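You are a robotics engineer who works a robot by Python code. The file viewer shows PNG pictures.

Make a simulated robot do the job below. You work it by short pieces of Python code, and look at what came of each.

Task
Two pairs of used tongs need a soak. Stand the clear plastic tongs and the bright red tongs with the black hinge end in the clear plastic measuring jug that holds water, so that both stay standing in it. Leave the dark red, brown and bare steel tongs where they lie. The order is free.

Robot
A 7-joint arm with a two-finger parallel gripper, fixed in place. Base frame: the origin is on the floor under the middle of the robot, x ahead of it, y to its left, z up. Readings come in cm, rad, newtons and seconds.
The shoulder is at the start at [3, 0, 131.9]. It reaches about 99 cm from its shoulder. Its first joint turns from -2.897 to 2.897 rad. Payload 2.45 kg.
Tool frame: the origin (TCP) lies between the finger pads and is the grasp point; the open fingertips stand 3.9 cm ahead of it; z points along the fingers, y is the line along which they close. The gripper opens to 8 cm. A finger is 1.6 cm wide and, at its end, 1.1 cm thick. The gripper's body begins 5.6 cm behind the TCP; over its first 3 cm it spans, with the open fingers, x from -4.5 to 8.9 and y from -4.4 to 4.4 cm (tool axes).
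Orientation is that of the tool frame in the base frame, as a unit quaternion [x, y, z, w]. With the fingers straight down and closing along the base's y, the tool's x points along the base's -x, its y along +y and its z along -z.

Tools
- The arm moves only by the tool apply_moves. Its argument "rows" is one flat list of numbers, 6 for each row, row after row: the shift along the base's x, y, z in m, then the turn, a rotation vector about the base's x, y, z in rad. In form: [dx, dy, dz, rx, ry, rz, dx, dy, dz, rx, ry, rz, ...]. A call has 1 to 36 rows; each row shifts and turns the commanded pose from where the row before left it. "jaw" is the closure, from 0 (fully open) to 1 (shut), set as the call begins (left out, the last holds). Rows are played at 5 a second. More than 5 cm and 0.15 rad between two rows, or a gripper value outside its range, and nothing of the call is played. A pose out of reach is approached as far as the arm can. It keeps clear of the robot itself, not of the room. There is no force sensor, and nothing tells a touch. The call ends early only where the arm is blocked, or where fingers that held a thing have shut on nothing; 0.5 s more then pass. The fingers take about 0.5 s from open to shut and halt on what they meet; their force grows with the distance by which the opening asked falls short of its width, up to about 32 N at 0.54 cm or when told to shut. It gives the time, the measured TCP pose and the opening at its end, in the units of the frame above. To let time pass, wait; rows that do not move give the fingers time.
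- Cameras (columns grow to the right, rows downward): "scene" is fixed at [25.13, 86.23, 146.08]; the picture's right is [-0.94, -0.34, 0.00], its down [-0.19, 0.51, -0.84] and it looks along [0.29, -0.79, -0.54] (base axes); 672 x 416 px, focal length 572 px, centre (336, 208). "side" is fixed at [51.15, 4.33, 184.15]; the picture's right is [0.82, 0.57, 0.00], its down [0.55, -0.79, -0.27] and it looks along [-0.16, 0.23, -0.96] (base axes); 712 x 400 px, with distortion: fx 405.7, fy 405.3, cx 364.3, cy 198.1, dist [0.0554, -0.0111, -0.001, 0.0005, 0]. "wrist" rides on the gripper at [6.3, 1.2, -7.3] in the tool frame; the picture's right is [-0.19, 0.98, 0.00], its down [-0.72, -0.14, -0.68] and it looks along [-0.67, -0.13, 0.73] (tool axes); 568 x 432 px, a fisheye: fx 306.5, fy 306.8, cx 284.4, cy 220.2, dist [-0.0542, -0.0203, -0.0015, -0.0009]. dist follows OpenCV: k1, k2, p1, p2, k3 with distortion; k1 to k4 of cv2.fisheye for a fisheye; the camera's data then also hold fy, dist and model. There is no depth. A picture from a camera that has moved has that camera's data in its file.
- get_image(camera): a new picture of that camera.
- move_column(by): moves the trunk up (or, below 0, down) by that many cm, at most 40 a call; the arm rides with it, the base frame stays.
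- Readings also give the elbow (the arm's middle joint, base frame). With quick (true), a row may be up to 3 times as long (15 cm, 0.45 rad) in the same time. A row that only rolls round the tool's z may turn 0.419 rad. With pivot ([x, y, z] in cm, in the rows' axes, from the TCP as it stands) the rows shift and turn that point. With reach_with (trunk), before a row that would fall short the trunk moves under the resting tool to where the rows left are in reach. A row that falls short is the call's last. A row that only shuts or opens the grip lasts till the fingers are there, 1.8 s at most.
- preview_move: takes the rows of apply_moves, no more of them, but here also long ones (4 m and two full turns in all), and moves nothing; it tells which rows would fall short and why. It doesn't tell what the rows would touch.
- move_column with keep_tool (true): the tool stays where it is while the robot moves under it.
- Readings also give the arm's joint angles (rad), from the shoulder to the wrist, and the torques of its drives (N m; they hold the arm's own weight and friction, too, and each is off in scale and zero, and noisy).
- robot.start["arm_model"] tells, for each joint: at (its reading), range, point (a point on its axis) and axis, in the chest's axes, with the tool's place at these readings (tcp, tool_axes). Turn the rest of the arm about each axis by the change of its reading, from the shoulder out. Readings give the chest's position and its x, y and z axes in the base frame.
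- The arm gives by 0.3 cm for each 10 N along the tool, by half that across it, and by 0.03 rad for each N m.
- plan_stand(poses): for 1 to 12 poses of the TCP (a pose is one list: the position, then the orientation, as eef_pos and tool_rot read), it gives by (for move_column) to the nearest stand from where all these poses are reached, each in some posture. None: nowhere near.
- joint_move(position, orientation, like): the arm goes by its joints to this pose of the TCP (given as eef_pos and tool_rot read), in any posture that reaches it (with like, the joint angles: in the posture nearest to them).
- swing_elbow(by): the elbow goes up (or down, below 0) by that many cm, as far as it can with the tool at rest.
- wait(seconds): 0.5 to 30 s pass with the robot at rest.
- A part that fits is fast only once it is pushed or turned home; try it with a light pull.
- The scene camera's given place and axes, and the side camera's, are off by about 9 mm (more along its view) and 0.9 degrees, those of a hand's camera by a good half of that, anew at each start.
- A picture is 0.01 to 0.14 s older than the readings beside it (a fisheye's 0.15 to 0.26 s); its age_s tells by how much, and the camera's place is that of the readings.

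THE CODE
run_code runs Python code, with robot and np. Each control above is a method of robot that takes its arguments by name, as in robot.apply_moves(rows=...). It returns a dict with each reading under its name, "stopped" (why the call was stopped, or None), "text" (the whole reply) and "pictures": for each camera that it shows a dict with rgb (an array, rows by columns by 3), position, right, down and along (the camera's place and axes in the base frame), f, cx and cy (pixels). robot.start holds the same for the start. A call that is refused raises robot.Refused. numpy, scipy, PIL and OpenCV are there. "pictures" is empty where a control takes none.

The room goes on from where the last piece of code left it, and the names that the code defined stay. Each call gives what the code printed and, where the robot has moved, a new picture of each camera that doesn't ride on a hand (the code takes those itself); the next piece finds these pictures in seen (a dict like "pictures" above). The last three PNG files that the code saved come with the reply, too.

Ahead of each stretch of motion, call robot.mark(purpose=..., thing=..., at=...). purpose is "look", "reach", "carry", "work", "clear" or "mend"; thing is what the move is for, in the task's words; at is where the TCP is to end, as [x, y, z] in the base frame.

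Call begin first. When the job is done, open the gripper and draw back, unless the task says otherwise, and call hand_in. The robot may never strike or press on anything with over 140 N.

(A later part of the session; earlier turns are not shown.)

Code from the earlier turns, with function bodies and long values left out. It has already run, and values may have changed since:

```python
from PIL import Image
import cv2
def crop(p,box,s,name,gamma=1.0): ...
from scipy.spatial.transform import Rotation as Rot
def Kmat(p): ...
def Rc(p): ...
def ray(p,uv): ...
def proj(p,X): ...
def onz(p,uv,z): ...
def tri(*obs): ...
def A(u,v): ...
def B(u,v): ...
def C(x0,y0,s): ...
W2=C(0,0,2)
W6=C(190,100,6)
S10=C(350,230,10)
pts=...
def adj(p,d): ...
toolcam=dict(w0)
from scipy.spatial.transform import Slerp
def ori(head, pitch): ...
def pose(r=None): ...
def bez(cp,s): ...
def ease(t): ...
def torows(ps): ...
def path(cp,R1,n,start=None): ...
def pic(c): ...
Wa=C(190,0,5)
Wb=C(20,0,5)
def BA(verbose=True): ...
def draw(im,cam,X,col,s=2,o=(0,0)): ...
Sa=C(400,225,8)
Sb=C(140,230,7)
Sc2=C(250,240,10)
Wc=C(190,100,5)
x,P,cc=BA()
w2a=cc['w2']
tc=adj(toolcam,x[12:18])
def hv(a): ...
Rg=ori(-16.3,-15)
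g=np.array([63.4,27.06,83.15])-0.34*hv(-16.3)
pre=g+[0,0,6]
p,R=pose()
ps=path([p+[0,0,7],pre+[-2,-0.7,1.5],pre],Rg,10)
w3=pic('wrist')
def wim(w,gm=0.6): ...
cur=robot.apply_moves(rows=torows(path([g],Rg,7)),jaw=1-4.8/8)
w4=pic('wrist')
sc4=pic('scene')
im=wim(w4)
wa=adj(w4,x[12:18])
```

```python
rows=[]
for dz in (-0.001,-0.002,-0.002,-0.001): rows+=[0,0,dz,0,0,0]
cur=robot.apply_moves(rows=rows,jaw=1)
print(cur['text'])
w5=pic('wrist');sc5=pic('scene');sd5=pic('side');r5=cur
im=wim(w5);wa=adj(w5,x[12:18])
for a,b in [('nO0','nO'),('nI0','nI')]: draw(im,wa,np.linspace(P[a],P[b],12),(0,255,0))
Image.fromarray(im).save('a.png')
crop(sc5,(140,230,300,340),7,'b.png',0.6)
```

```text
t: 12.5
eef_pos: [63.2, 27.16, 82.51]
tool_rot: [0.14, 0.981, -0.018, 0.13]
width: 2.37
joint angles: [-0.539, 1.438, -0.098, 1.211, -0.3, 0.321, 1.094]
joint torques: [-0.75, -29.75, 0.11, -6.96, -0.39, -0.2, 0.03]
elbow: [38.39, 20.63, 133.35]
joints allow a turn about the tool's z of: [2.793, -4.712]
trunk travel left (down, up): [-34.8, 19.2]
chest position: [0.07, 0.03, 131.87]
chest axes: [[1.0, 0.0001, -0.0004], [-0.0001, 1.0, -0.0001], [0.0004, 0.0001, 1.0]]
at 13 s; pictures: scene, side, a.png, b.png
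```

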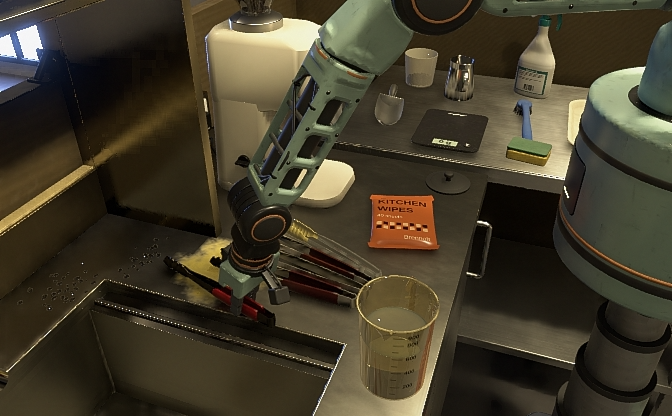

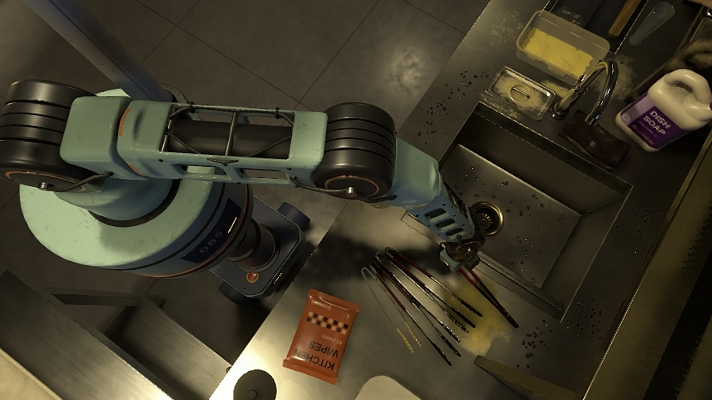

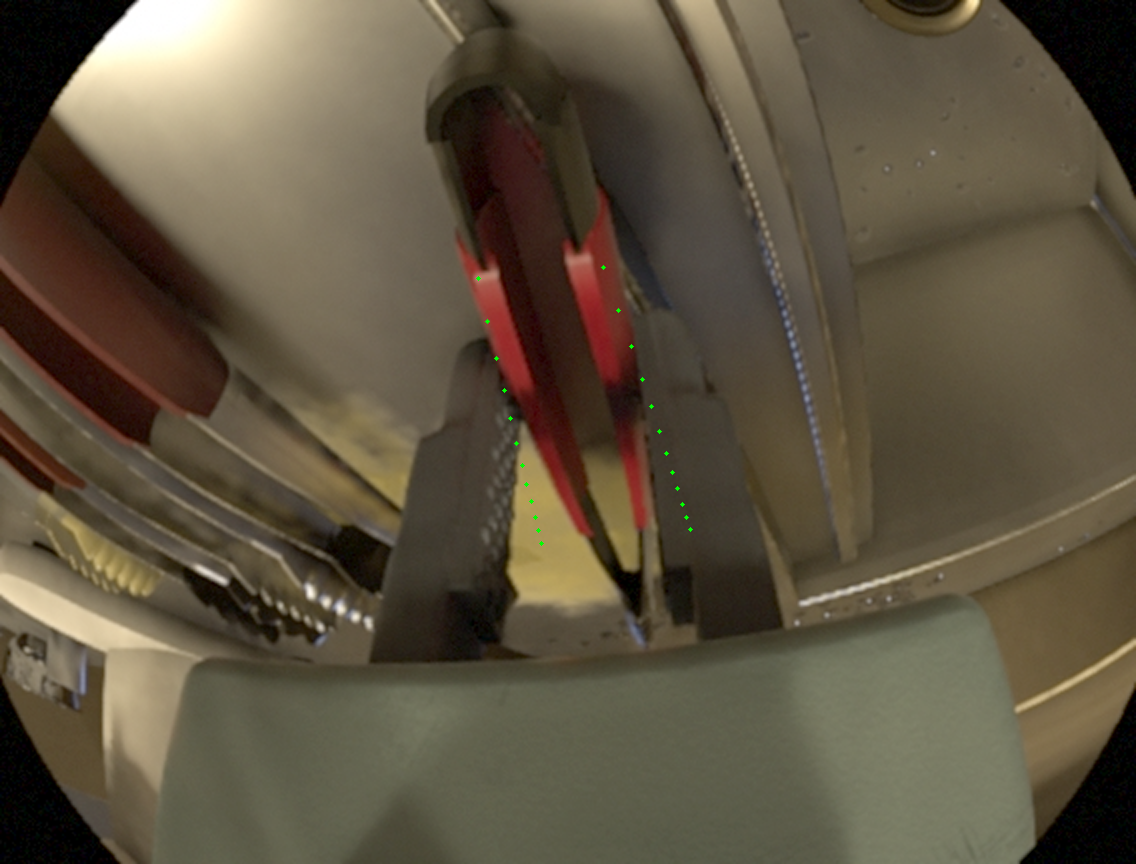

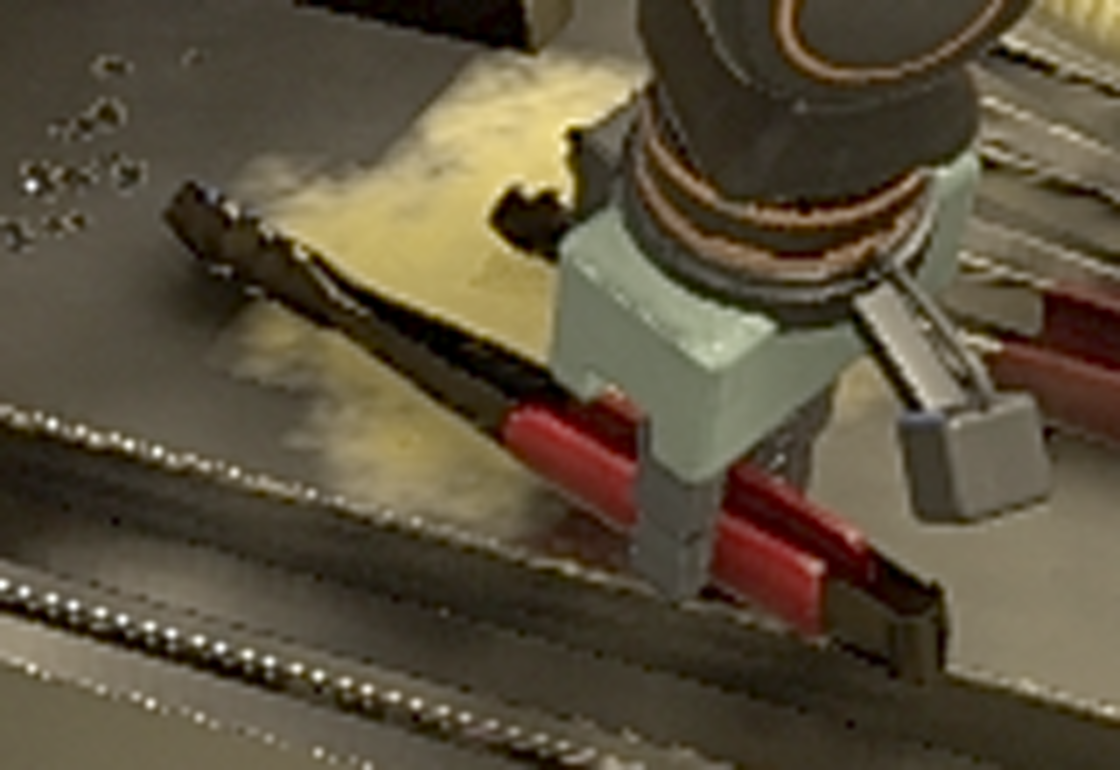

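```python
J=np.array([x[18],x[19],0.]);zr=x[20]
for c,l in {'sc':[A(930,838),A(860,815),A(1010,820)],'sd':[B(250,390),B(200,370),B(300,370)],'w0':[W6(480,112),W6(390,140),W6(580,150)]}.items():
    print(c,[np.linalg.norm(onz(cc[c],uv,79.85)[:2]-J[:2]).round(2) for uv in l])
p,R=pose()
tipT=R.inv().apply(np.array([82.4,21.55,81.1])-p);hinT=R.inv().apply(np.array([57.3,28.8,81.0])-p)
print(tipT,hinT)
def jugpose(head,lean,u,z,tipT,tilt=15,side=0):
    Rj=ori(head,90-lean-tilt);t=J+u*hv(head)+side*hv(head+90)+[0,0,z]
    return t-Rj.apply(tipT),Rj
H=8
pj,Rj=jugpose(H,16,-2.3,zr+3,tipT)
pe,Re=jugpose(H,19.5,1.8,80.6,tipT)
def path2(cp,R1,n,s0=0.0,s1=1.0,start=None):
    p,R=start or pose();sl=Slerp([0,1],Rot.concatenate([R,R1]))
    return [(bez([p]+list(cp),ease(t)),sl(ease(np.clip((t-s0)/(s1-s0),0,1)))) for t in np.linspace(0,1,n+1)]
ps=path2([p+[0,0,22],pj+[14,-2,3],pj],Rj,24,0.15)
for q,r in ps: print(q,q+r.apply(tipT))
rows=torows(ps)
print(robot.preview_move(rows=torows(ps+[(pe,Re)]))['text'])
```

```text
sc [np.float64(4.16), np.float64(4.19), np.float64(4.24)]
sd [np.float64(4.48), np.float64(4.36), np.float64(4.24)]
w0 [np.float64(4.39), np.float64(4.41), np.float64(4.3)]
[-18.95  -0.02   6.57] [ 6.31 -0.08 -0.14]
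[63.2  27.16 82.51] [82.4  21.55 81.1 ]
[63.2  27.16 82.84] [82.4  21.55 81.43]
[63.18 27.16 83.8 ] [82.38 21.55 82.39]
[63.1  27.17 85.31] [82.3  21.56 83.9 ]
[62.9  27.2  87.29] [82.1  21.59 85.85]
[62.51 27.24 89.65] [81.71 21.73 87.9 ]
[61.89 27.31 92.31] [81.07 21.97 89.92]
[60.99 27.42 95.16] [80.11 22.34 91.87]
[59.77 27.56 98.11] [78.74 22.81 93.68]
[ 58.23  27.74 101.08] [76.93 23.39 95.31]
[ 56.38  27.97 103.96] [74.66 24.05 96.72]
[ 54.25  28.22 106.68] [71.94 24.78 97.88]
[ 51.9   28.51 109.17] [68.79 25.57 98.78]
[ 49.38  28.82 111.36] [65.3  26.39 99.41]
[ 46.77  29.14 113.23] [61.54 27.21 99.8 ]
[ 44.15  29.48 114.73] [57.62 28.01 99.95]
[ 41.59  29.8  115.88] [53.67 28.77 99.9 ]
[ 39.17  30.12 116.68] [49.8  29.47 99.69]
[ 36.94  30.41 117.17] [46.14 30.1  99.36]
[ 34.96  30.68 117.4 ] [42.81 30.64 98.95]
[ 33.28  30.91 117.44] [39.9  31.09 98.51]
[ 31.93  31.1  117.36] [37.5  31.45 98.1 ]
[ 30.93  31.24 117.23] [35.71 31.7  97.76]
[ 30.31  31.33 117.12] [34.58 31.86 97.54]
[ 30.1   31.36 117.08] [34.19 31.91 97.45]
n 24 max step 0.0346 0.099
n 25 max step 0.1739 0.099
every row is in reach
at 13 s; pictures: scene, side
```

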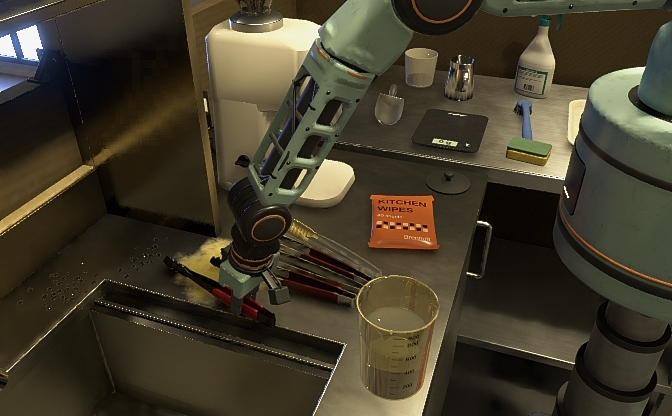

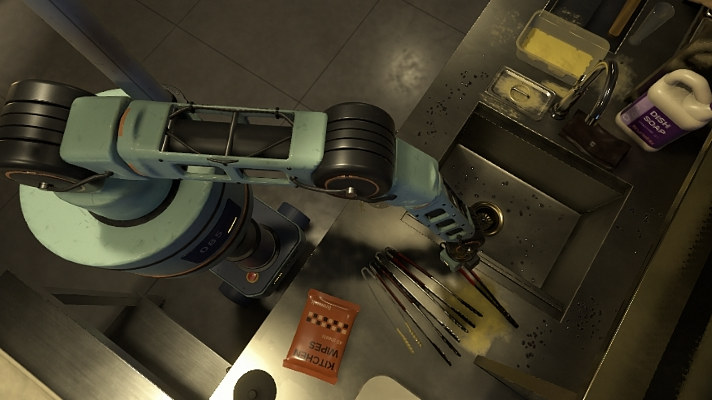

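```python
robot.mark(purpose="carry",thing="bright red tongs with the black hinge end",at=[float(v) for v in pe])
cur=robot.apply_moves(rows=rows)
print(cur['text'])
w6=pic('wrist');sc6=pic('scene');sd6=pic('side');r6=cur
p,R=pose()
def circ(r,z,n=36): return np.array([J+r*hv(a)+[0,0,z] for a in np.linspace(0,360,n,endpoint=False)])
im=wim(w6);wa=adj(w6,x[12:18])
draw(im,wa,circ(5.41,zr),(0,255,0));draw(im,wa,circ(4.3,80),(0,255,255));draw(im,wa,[p+R.apply(tipT),p+R.apply(hinT)],(255,0,255))
Image.fromarray(im).save('a.png')
def scim(s,box,k,gm=0.7):
    x0,y0,x1,y1=box;return cv2.resize(((s['rgb'][y0:y1,x0:x1]/255.)**gm*255).astype(np.uint8),None,fx=k,fy=k,interpolation=cv2.INTER_CUBIC)
im=scim(sc6,(320,60,580,416),3);draw(im,cc['sc'],[p+R.apply(tipT),p+R.apply(hinT)],(255,0,255),3,(320,60))
Image.fromarray(im).save('b.png')
```

```text
t: 17.7
eef_pos: [30.02, 31.41, 117.21]
tool_rot: [-0.058, 0.868, -0.034, -0.492]
width: 2.37
joint angles: [-0.258, 0.89, 0.541, 1.761, 0.161, 1.445, 0.588]
joint torques: [-0.94, -23.6, 5.82, -5.65, 0.49, 1.18, 0.05]
elbow: [35.08, 10.47, 154.66]
joints allow a turn about the tool's z of: [3.316, -4.712]
trunk travel left (down, up): [-34.8, 19.2]
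chest position: [0.05, 0.15, 131.8]
chest axes: [[1.0, -0.0001, -0.0004], [0.0001, 1.0, -0.0004], [0.0004, 0.0004, 1.0]]
at 18 s; pictures: scene, side, a.png, b.png
```

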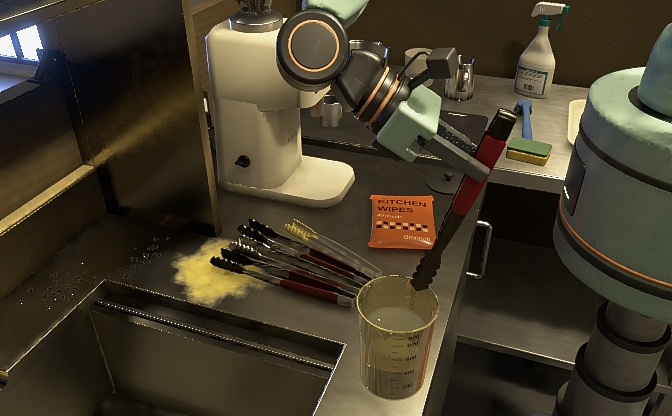

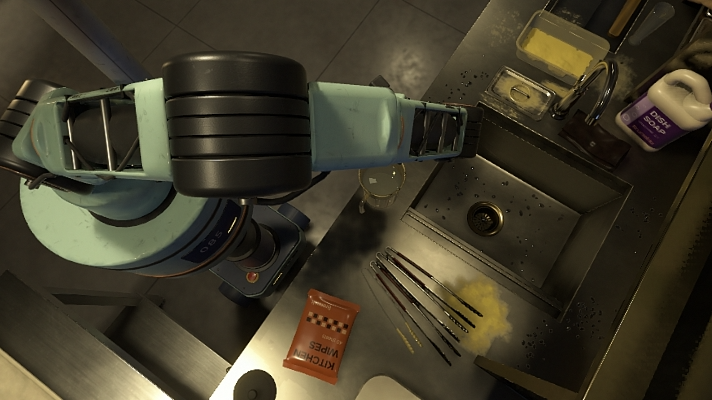

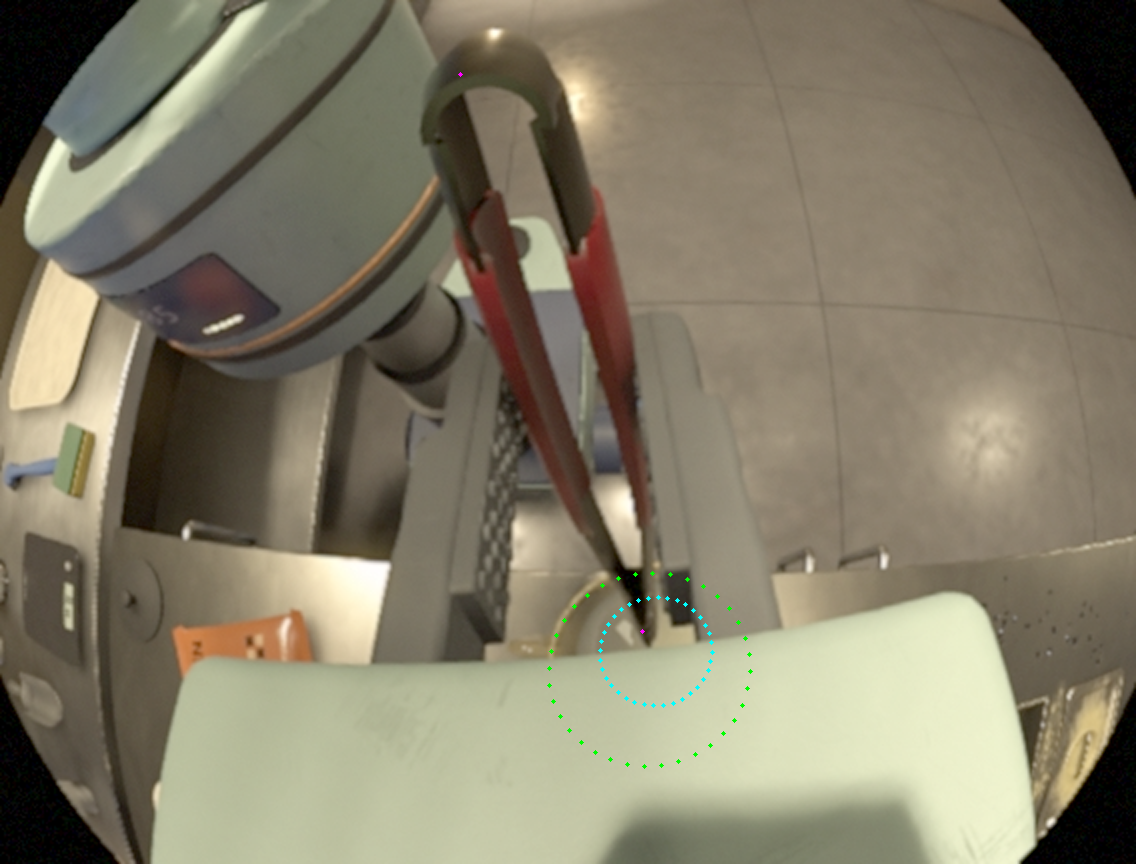

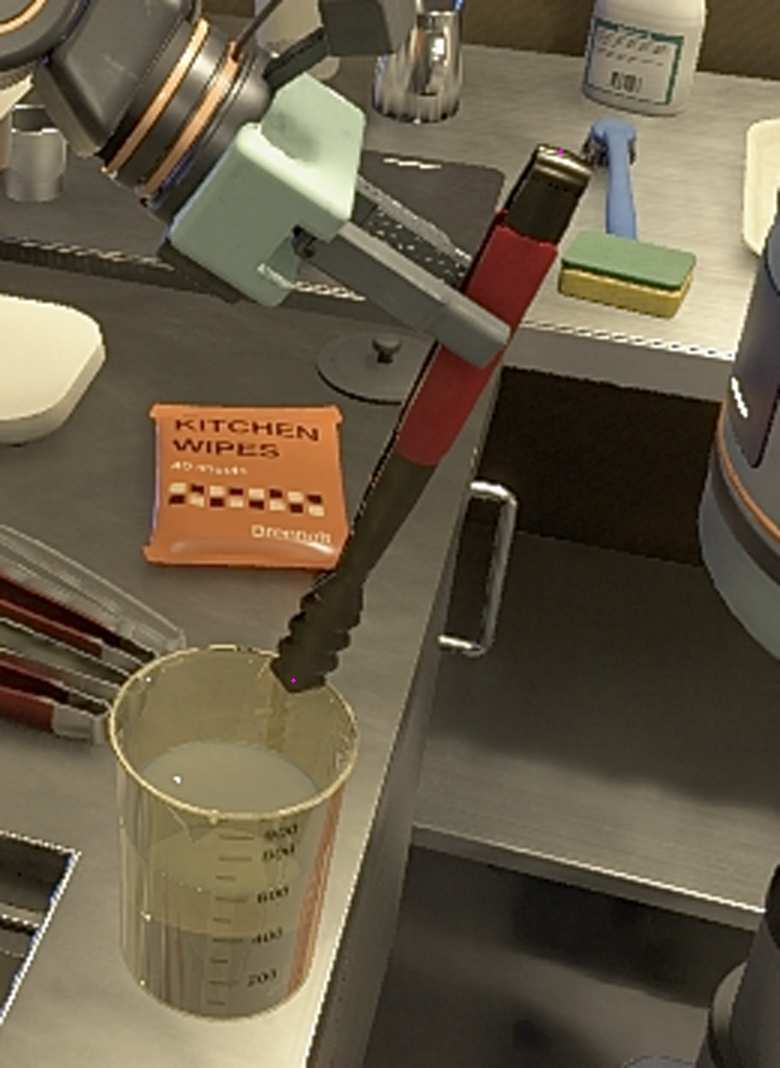

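```python
pe,Re=jugpose(H,19,1.3,80.7,tipT)
robot.mark(purpose="carry",thing="bright red tongs with the black hinge end",at=[float(v) for v in pe])
cur=robot.apply_moves(rows=torows(path([pe],Re,14)))
print(cur['text'])
w7=pic('wrist');sc7=pic('scene');sd7=pic('side');r7=cur
p,R=pose();print(p+R.apply(tipT))
im=wim(w7);wa=adj(w7,x[12:18])
draw(im,wa,circ(5.41,zr),(0,255,0));draw(im,wa,circ(4.3,80),(0,255,255));draw(im,wa,[p+R.apply(tipT),p+R.apply(hinT)],(255,0,255))
Image.fromarray(im).save('a.png')
im=scim(sc7,(310,180,510,416),5);draw(im,cc['sc'],[p+R.apply(tipT),p+R.apply(hinT)],(255,0,255),5,(310,180));draw(im,cc['sc'],circ(5.41,zr),(0,255,0),5,(310,180))
Image.fromarray(im).save('b.png')
crop(sd7,(345,240,465,370),8,'c.png',0.6)
```

```text
n 14 max step 0.0184 0.006
t: 21.2
eef_pos: [32.52, 31.67, 100.06]
tool_rot: [-0.062, 0.88, -0.032, -0.469]
width: 2.37
joint angles: [-0.333, 1.225, 0.421, 1.564, 0.047, 1.279, 0.501]
joint torques: [-0.8, -27.59, 6.37, -4.6, 0.3, 1.34, 0.08]
elbow: [40.06, 14.49, 142.28]
joints allow a turn about the tool's z of: [3.316, -4.363]
trunk travel left (down, up): [-34.8, 19.2]
chest position: [0.05, 0.12, 131.8]
chest axes: [[1.0, -0.0001, -0.0004], [0.0001, 1.0, -0.0001], [0.0004, 0.0001, 1.0]]
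[37.58 32.4  80.67]
at 21 s; pictures: scene, side, a.png, b.png, c.png
```

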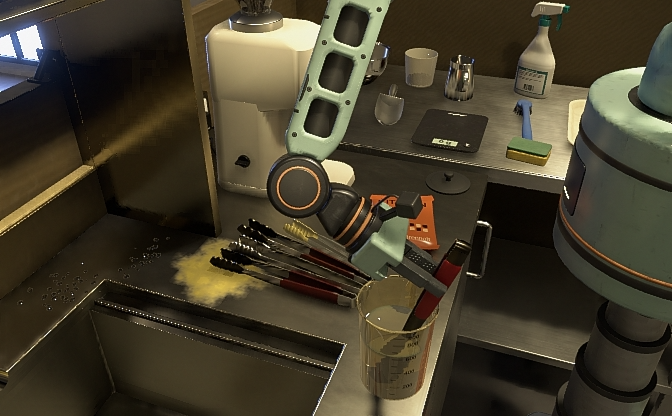

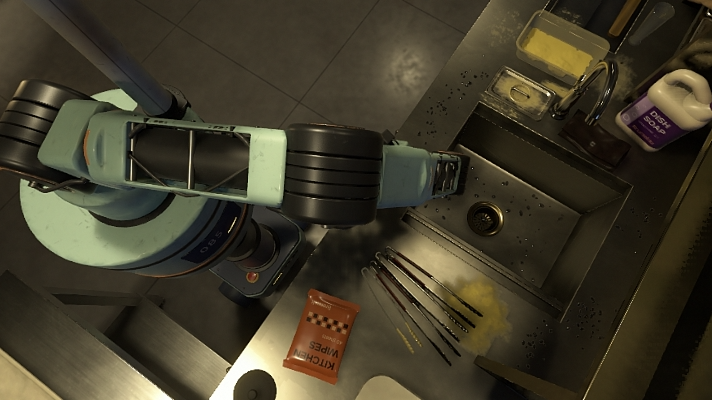

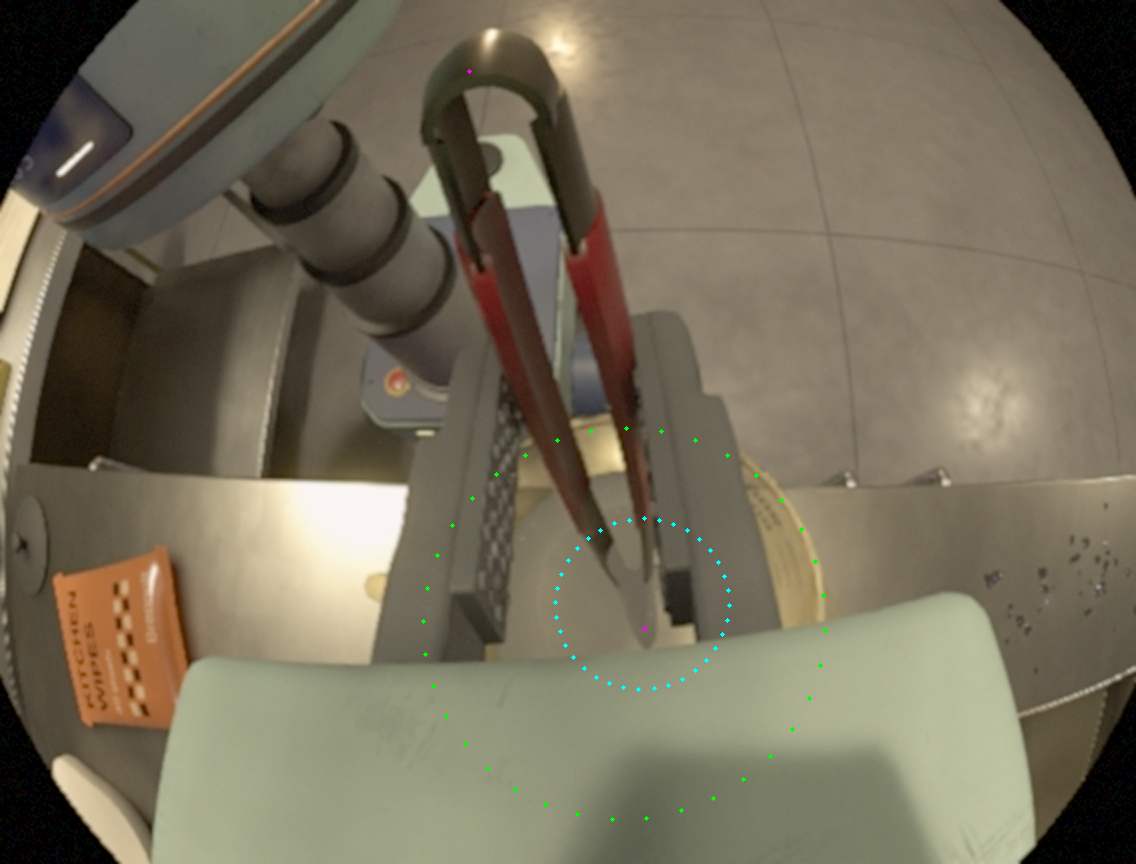

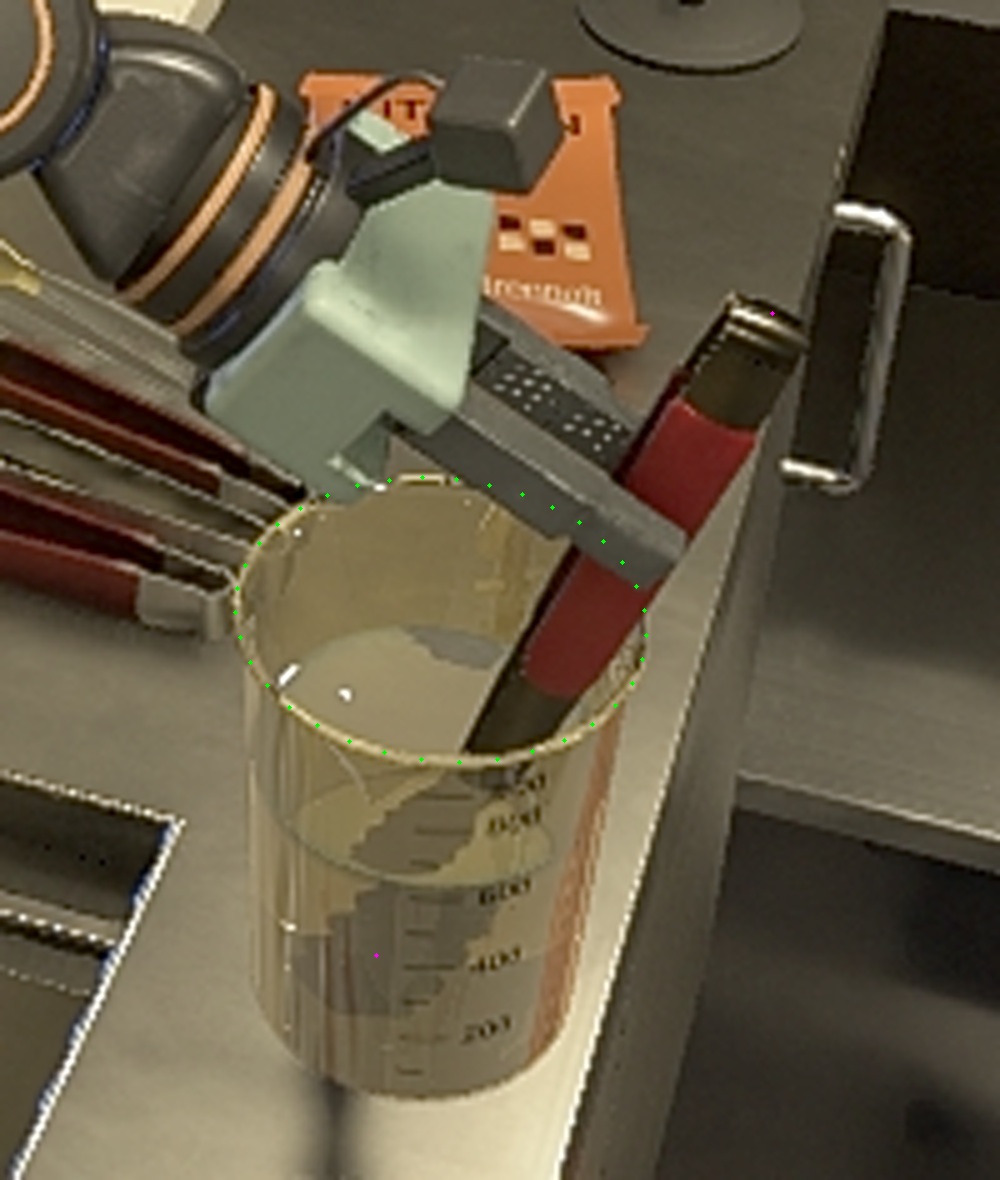

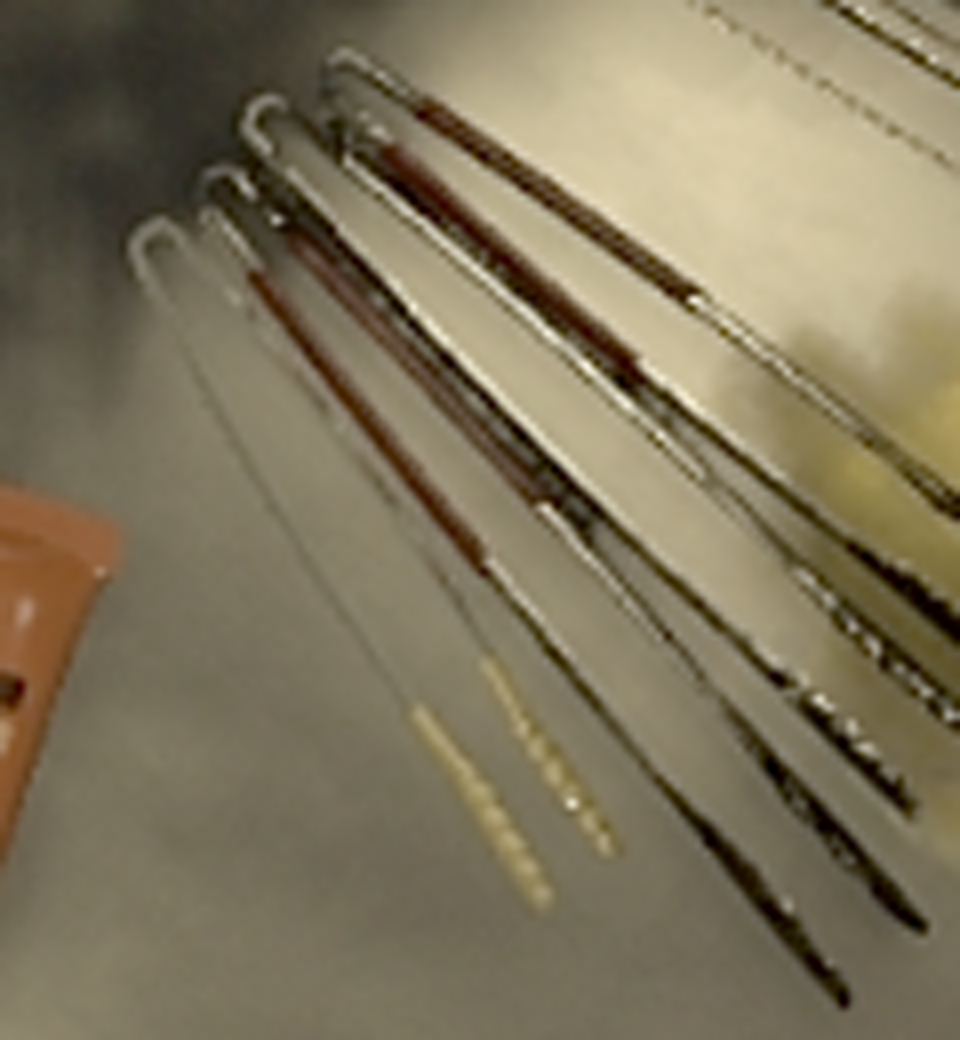

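```python
p,R=pose()
pb=p+R.apply([0,0,-8])
robot.mark(purpose="clear",thing="bright red tongs with the black hinge end",at=[float(v) for v in pb])
rows=[0.]*6*3+torows(path([pb],R,7))
cur=robot.apply_moves(rows=rows,jaw=1-4.8/8)
print(cur['text'])
w8=pic('wrist');sc8=pic('scene');sd8=pic('side');r8=cur
im=wim(w8);wa=adj(w8,x[12:18])
draw(im,wa,circ(5.41,zr),(0,255,0));draw(im,wa,circ(4.3,80),(0,255,255))
Image.fromarray(im).save('a.png')
im=scim(sc8,(310,180,510,416),5);draw(im,cc['sc'],circ(5.41,zr),(0,255,0),5,(310,180))
Image.fromarray(im).save('b.png')
Sd=C(345,240,8)
for n,l in {'hinge':[(145,228)],'outer':[(137,268),(205,380),(270,490),(350,610),(415,705),(545,905)],'inner':[(190,240),(235,295),(325,412),(390,505),(485,655),(612,855)],'brown':[(205,212),(255,275),(485,572),(700,830)]}.items():
    print(n,np.array([onz(cc['sd'],Sd(*q),81.5)[:2] for q in l]).round(2).tolist())
print(np.array([onz(cc['w1'],Wb(*q),81.8)[:2] for q in [(130,150),(122,320),(128,470),(155,610),(195,735)]]).round(2).tolist())
print(np.array([onz(cc['w1'],Wb(*q),81.8)[:2] for q in [(235,300),(250,420),(275,600),(298,735)]]).round(2).tolist())
```

```text
n 7 max step 0.017 0.0
t: 24.0
eef_pos: [39.11, 32.55, 104.59]
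tool_rot: [-0.062, 0.88, -0.032, -0.471]
width: 4.79
joint angles: [-0.326, 1.21, 0.414, 1.375, 0.049, 1.487, 0.501]
joint torques: [-1.17, -27.82, 5.5, -6.11, 0.26, 1.09, -0.06]
elbow: [39.88, 13.75, 143.12]
joints allow a turn about the tool's z of: [3.142, -4.363]
trunk travel left (down, up): [-34.8, 19.2]
chest position: [0.04, 0.12, 131.8]
chest axes: [[1.0, -0.0001, -0.0003], [0.0001, 1.0, -0.0001], [0.0003, 0.0001, 1.0]]
hinge [[44.08, 12.62]]
outer [[44.56, 11.46], [48.21, 9.8], [51.67, 8.17], [55.6, 6.58], [58.68, 5.38], [64.83, 2.81]]
inner [[45.46, 13.1], [47.56, 12.47], [51.81, 11.05], [54.95, 9.83], [59.66, 7.76], [65.75, 5.09]]
brown [[45.37, 14.08], [47.74, 13.32], [58.4, 9.79], [67.54, 7.13]]
[[47.69, 10.32], [50.39, 9.05], [52.97, 7.78], [55.79, 6.66], [58.75, 5.69]]
[[51.08, 11.13], [53.11, 10.46], [56.46, 9.16], [59.43, 7.9]]
at 27 s; pictures: scene, side, a.png, b.png
```

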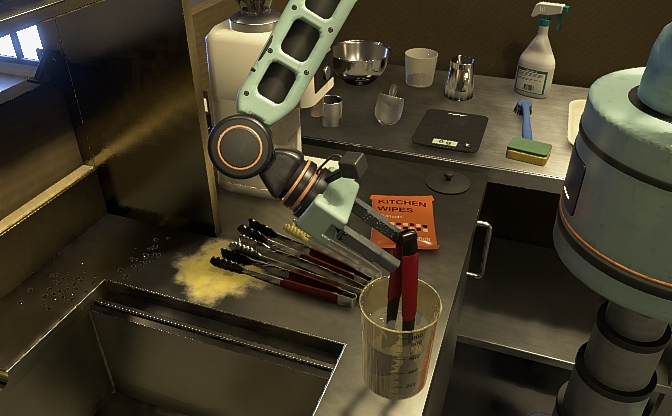

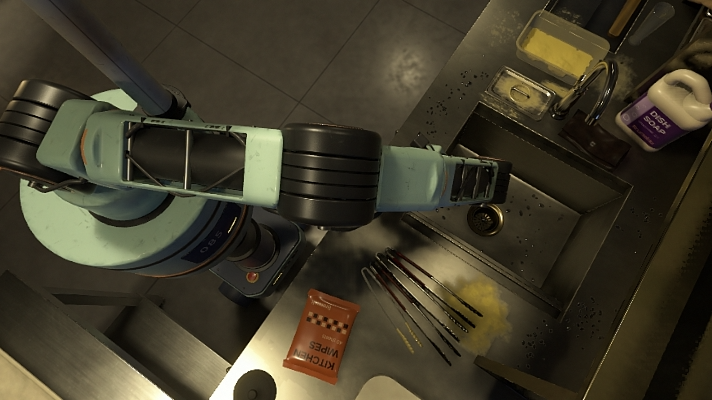

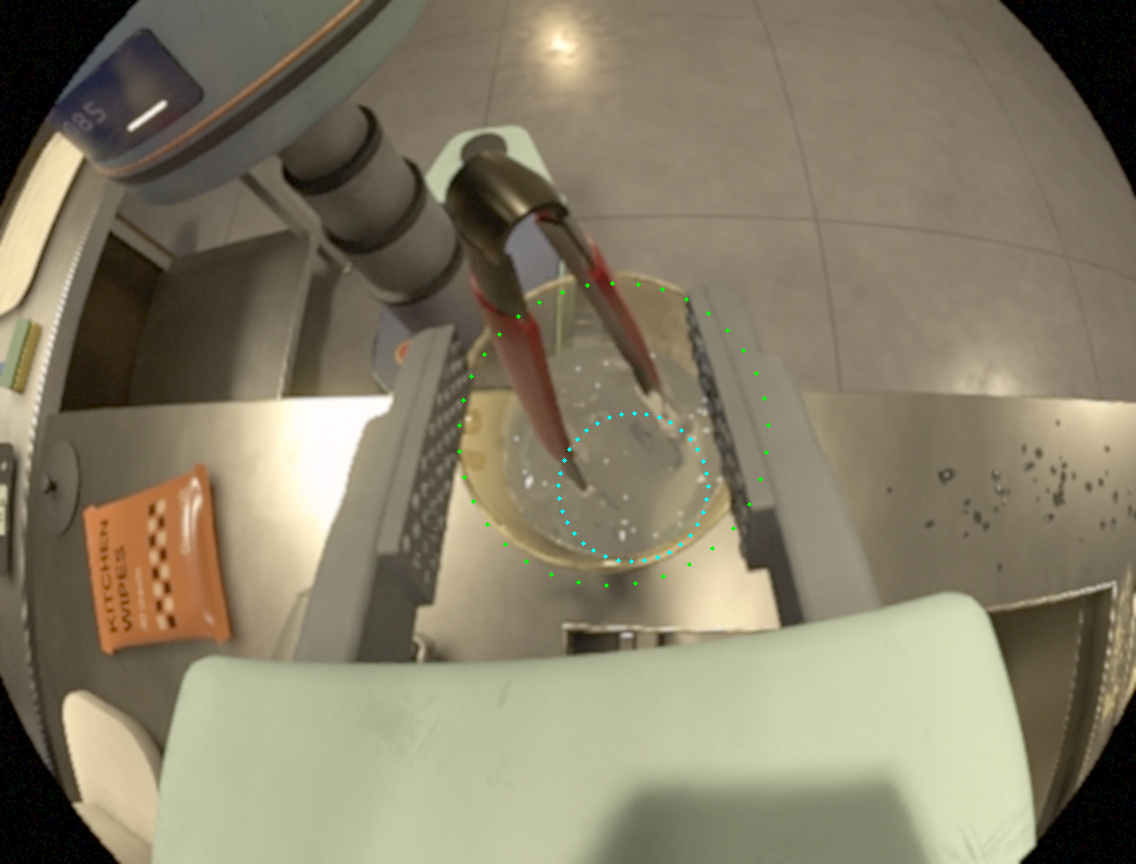

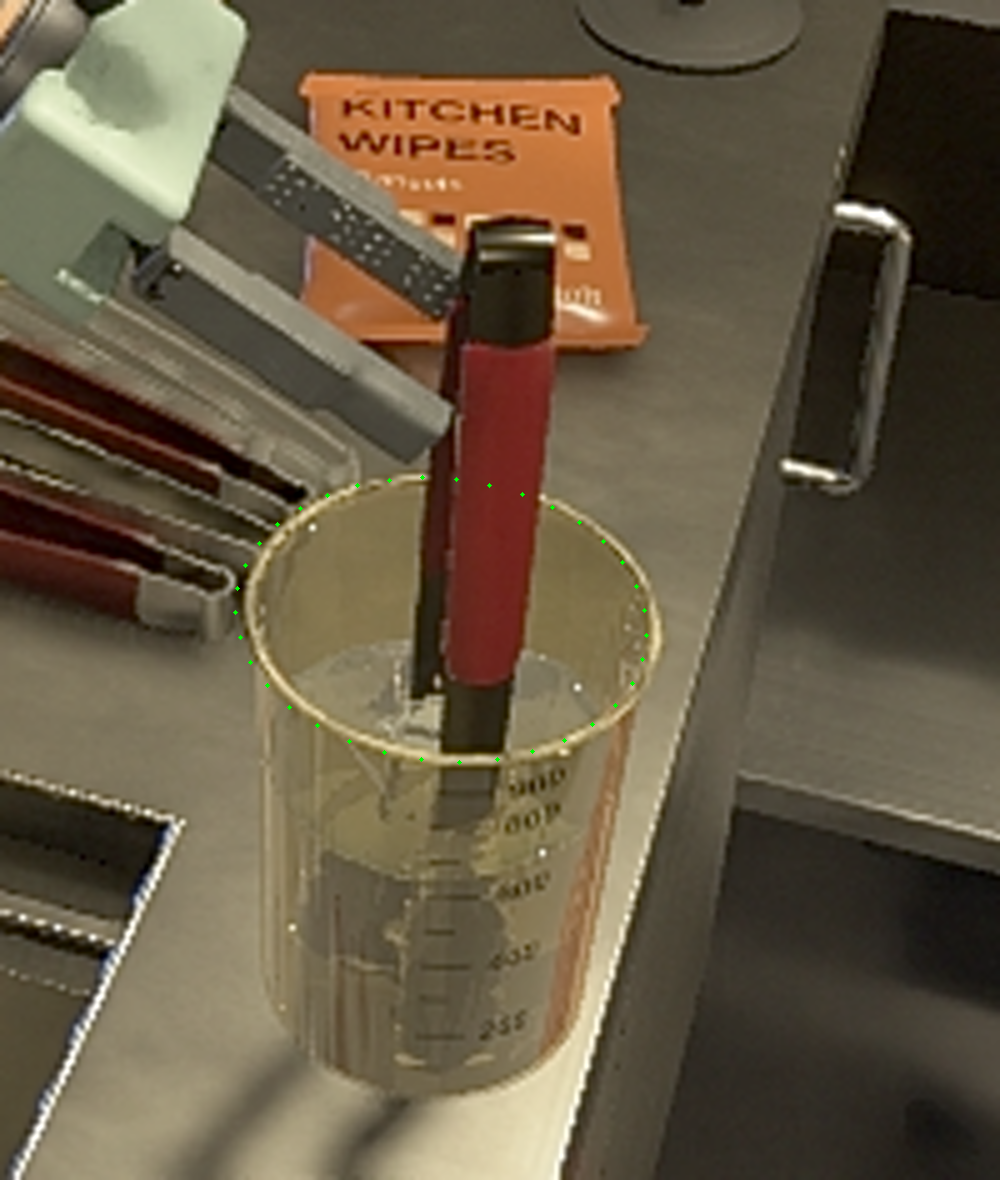

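```python
w9=pic('wrist');sc9=pic('scene');sd9=pic('side')
im=wim(w9);wa=adj(w9,x[12:18])
Image.fromarray(im).save('a.png')
im=scim(sc9,(310,180,510,416),5);draw(im,cc['sc'],circ(5.41,zr),(0,255,0),5,(310,180))
Image.fromarray(im).save('b.png')
```

```text
at 27 s; pictures: a.png, b.png
```

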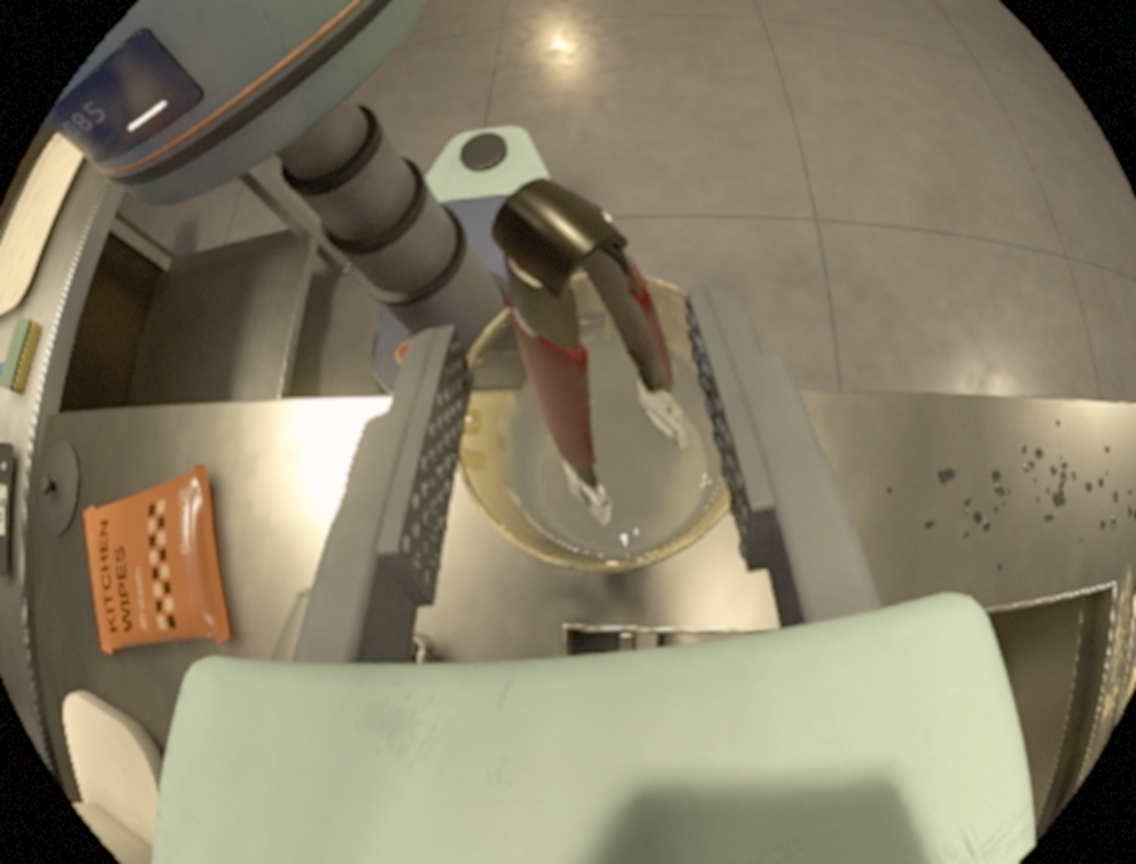

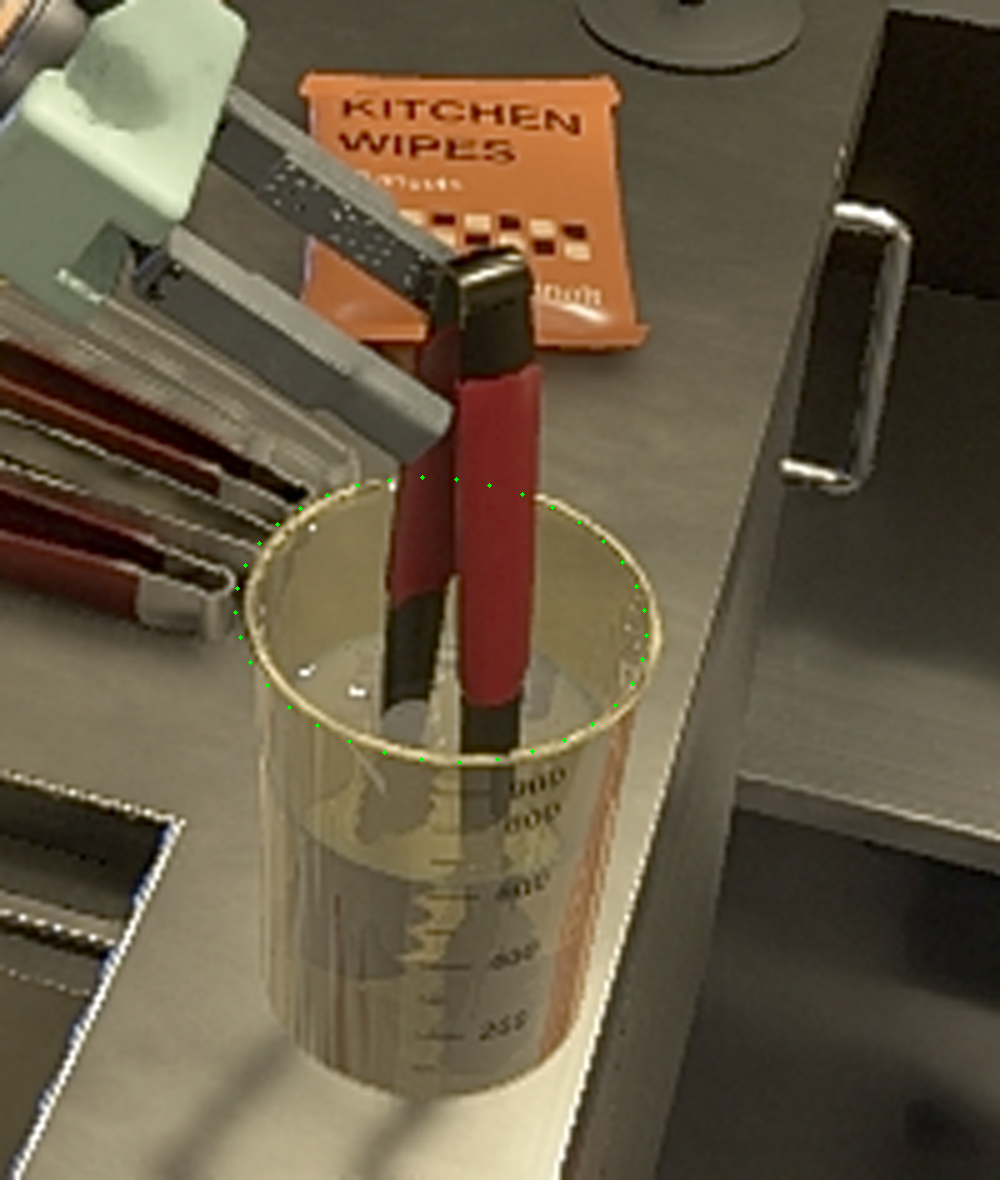

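```python
def box(xs,ys,zs,n=4): return np.array([[a,b,c] for a in np.linspace(*xs,n) for b in np.linspace(*ys,n) for c in np.linspace(*zs,n)])
def grip_pts(w):
    zt=2.03+0.224*(w-2)+0.0146*(w-2)**2
    return np.vstack([box((-.8,.8),(w/2,w/2+1.5),(-5.6,zt)),box((-.8,.8),(-w/2-1.5,-w/2),(-5.6,zt)),box((-4.5,4.5),(-4.4,4.4),(-16,-5.6),5),box((5.5,9.2),(-.5,3),(-10.5,-5.6))])
def segd(X,a,b):
    a=np.array(a,float);b=np.array(b,float);t=np.clip((X-a)@(b-a)/((b-a)@(b-a)),0,1);return np.linalg.norm(X-a-t[:,None]*(b-a),axis=1)
def jugd(X):
    r=np.linalg.norm(X[:,:2]-J[:2],axis=1)-5.6;z=X[:,2]-94.7
    return np.minimum(np.hypot(np.maximum(r,0),np.maximum(z,0)),segd(X,[36,23,93.5],[36,27,93.5])-1)
J=np.array([36.12,32.2,0])
Rg=ori(-25,-15)
g=np.array([48.2,9.95,82.3])-0.3*hv(-25)
pre=g+[0,0,9]
p,R=pose()
ps=path2([p+[11,1,5],pre+[0,1,14],pre],Rg,20,0.15)
for q,r in ps:
    X=q+r.apply(grip_pts(4.8));print(q,jugd(X).min().round(1),(segd(X,[35.8,32.7,106],[35.8,32.5,90]).min()-1.5).round(1))
rows=torows(ps);print(robot.preview_move(rows=rows)['text'])
```

```text
[ 39.11  32.55 104.59] 7.7 0.4
[ 39.35  32.57 104.7 ] 7.8 0.5
[ 40.    32.58 104.99] 8.1 0.7
[ 40.97  32.48 105.4 ] 8.5 1.3
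[ 42.13  32.15 105.85] 8.9 2.1
[ 43.36  31.47 106.25] 9.2 3.2
[ 44.55  30.37 106.53] 9.4 4.3
[ 45.61  28.81 106.59] 9.5 5.5
[ 46.5   26.84 106.4 ] 9.6 6.9
[ 47.17  24.55 105.9 ] 9.8 8.6
[ 47.64  22.06 105.07] 10.0 10.6
[ 47.93  19.55 103.93] 10.4 11.1
[ 48.07  17.15 102.49] 11.3 11.4
[ 48.1   15.03 100.83] 12.1 12.1
[48.08 13.28 99.02] 12.2 13.0
[48.03 11.95 97.15] 10.2 13.7
[47.98 11.03 95.35] 8.4 13.9
[47.95 10.49 93.74] 7.2 13.9
[47.93 10.21 92.45] 6.4 13.9
[47.93 10.1  91.6 ] 6.1 13.7
[47.93 10.08 91.3 ] 6.0 13.7
n 20 max step 0.0279 0.119
every row is in reach
at 27 s; pictures: scene, side
```

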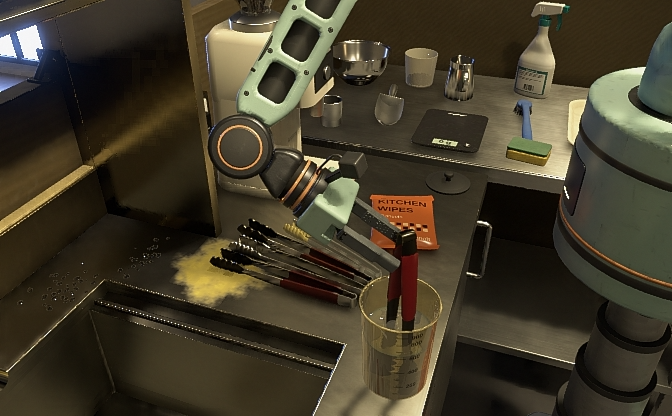

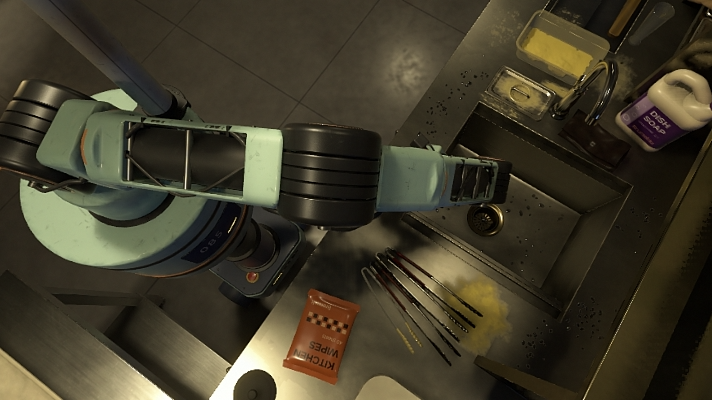

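```python
robot.mark(purpose="reach",thing="clear plastic tongs",at=[float(v) for v in g])
cur=robot.apply_moves(rows=rows)
print(cur['text'])
w10=pic('wrist');sc10=pic('scene');sd10=pic('side');r10=cur
im=wim(w10,0.8);wa=adj(w10,x[12:18])
outer=np.array([[44.56, 11.46], [48.21, 9.8], [51.67, 8.17], [55.6, 6.58], [58.68, 5.38], [64.83, 2.81]]);inner=np.array([[45.46, 13.1], [47.56, 12.47], [51.81, 11.05], [54.95, 9.83], [59.66, 7.76], [65.75, 5.09]])
draw(im,wa,np.c_[np.vstack([outer,inner]),np.full(12,81.7)],(0,255,0))
Image.fromarray(im).save('a.png')
im=scim(sc10,(310,180,510,416),5);draw(im,cc['sc'],circ(5.41,zr),(0,255,0),5,(310,180))
Image.fromarray(im).save('b.png')
crop(sd10,(335,120,435,230),8,'c.png',0.6)
```

```text
t: 31.3
eef_pos: [47.95, 10.0, 91.41]
tool_rot: [0.215, 0.967, -0.03, 0.131]
width: 4.79
joint angles: [-0.525, 1.086, -0.246, 2.063, -0.07, -0.171, 0.935]
joint torques: [-0.87, -23.42, -1.73, -2.87, -0.16, -0.11, 0.06]
elbow: [35.75, 18.18, 147.37]
joints allow a turn about the tool's z of: [4.363, -5.76]
trunk travel left (down, up): [-34.8, 19.2]
chest position: [-0.02, 0.1, 131.99]
chest axes: [[1.0, -0.0001, -0.0002], [0.0001, 1.0, -0.0004], [0.0002, 0.0004, 1.0]]
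at 31 s; pictures: scene, side, a.png, b.png, c.png
```

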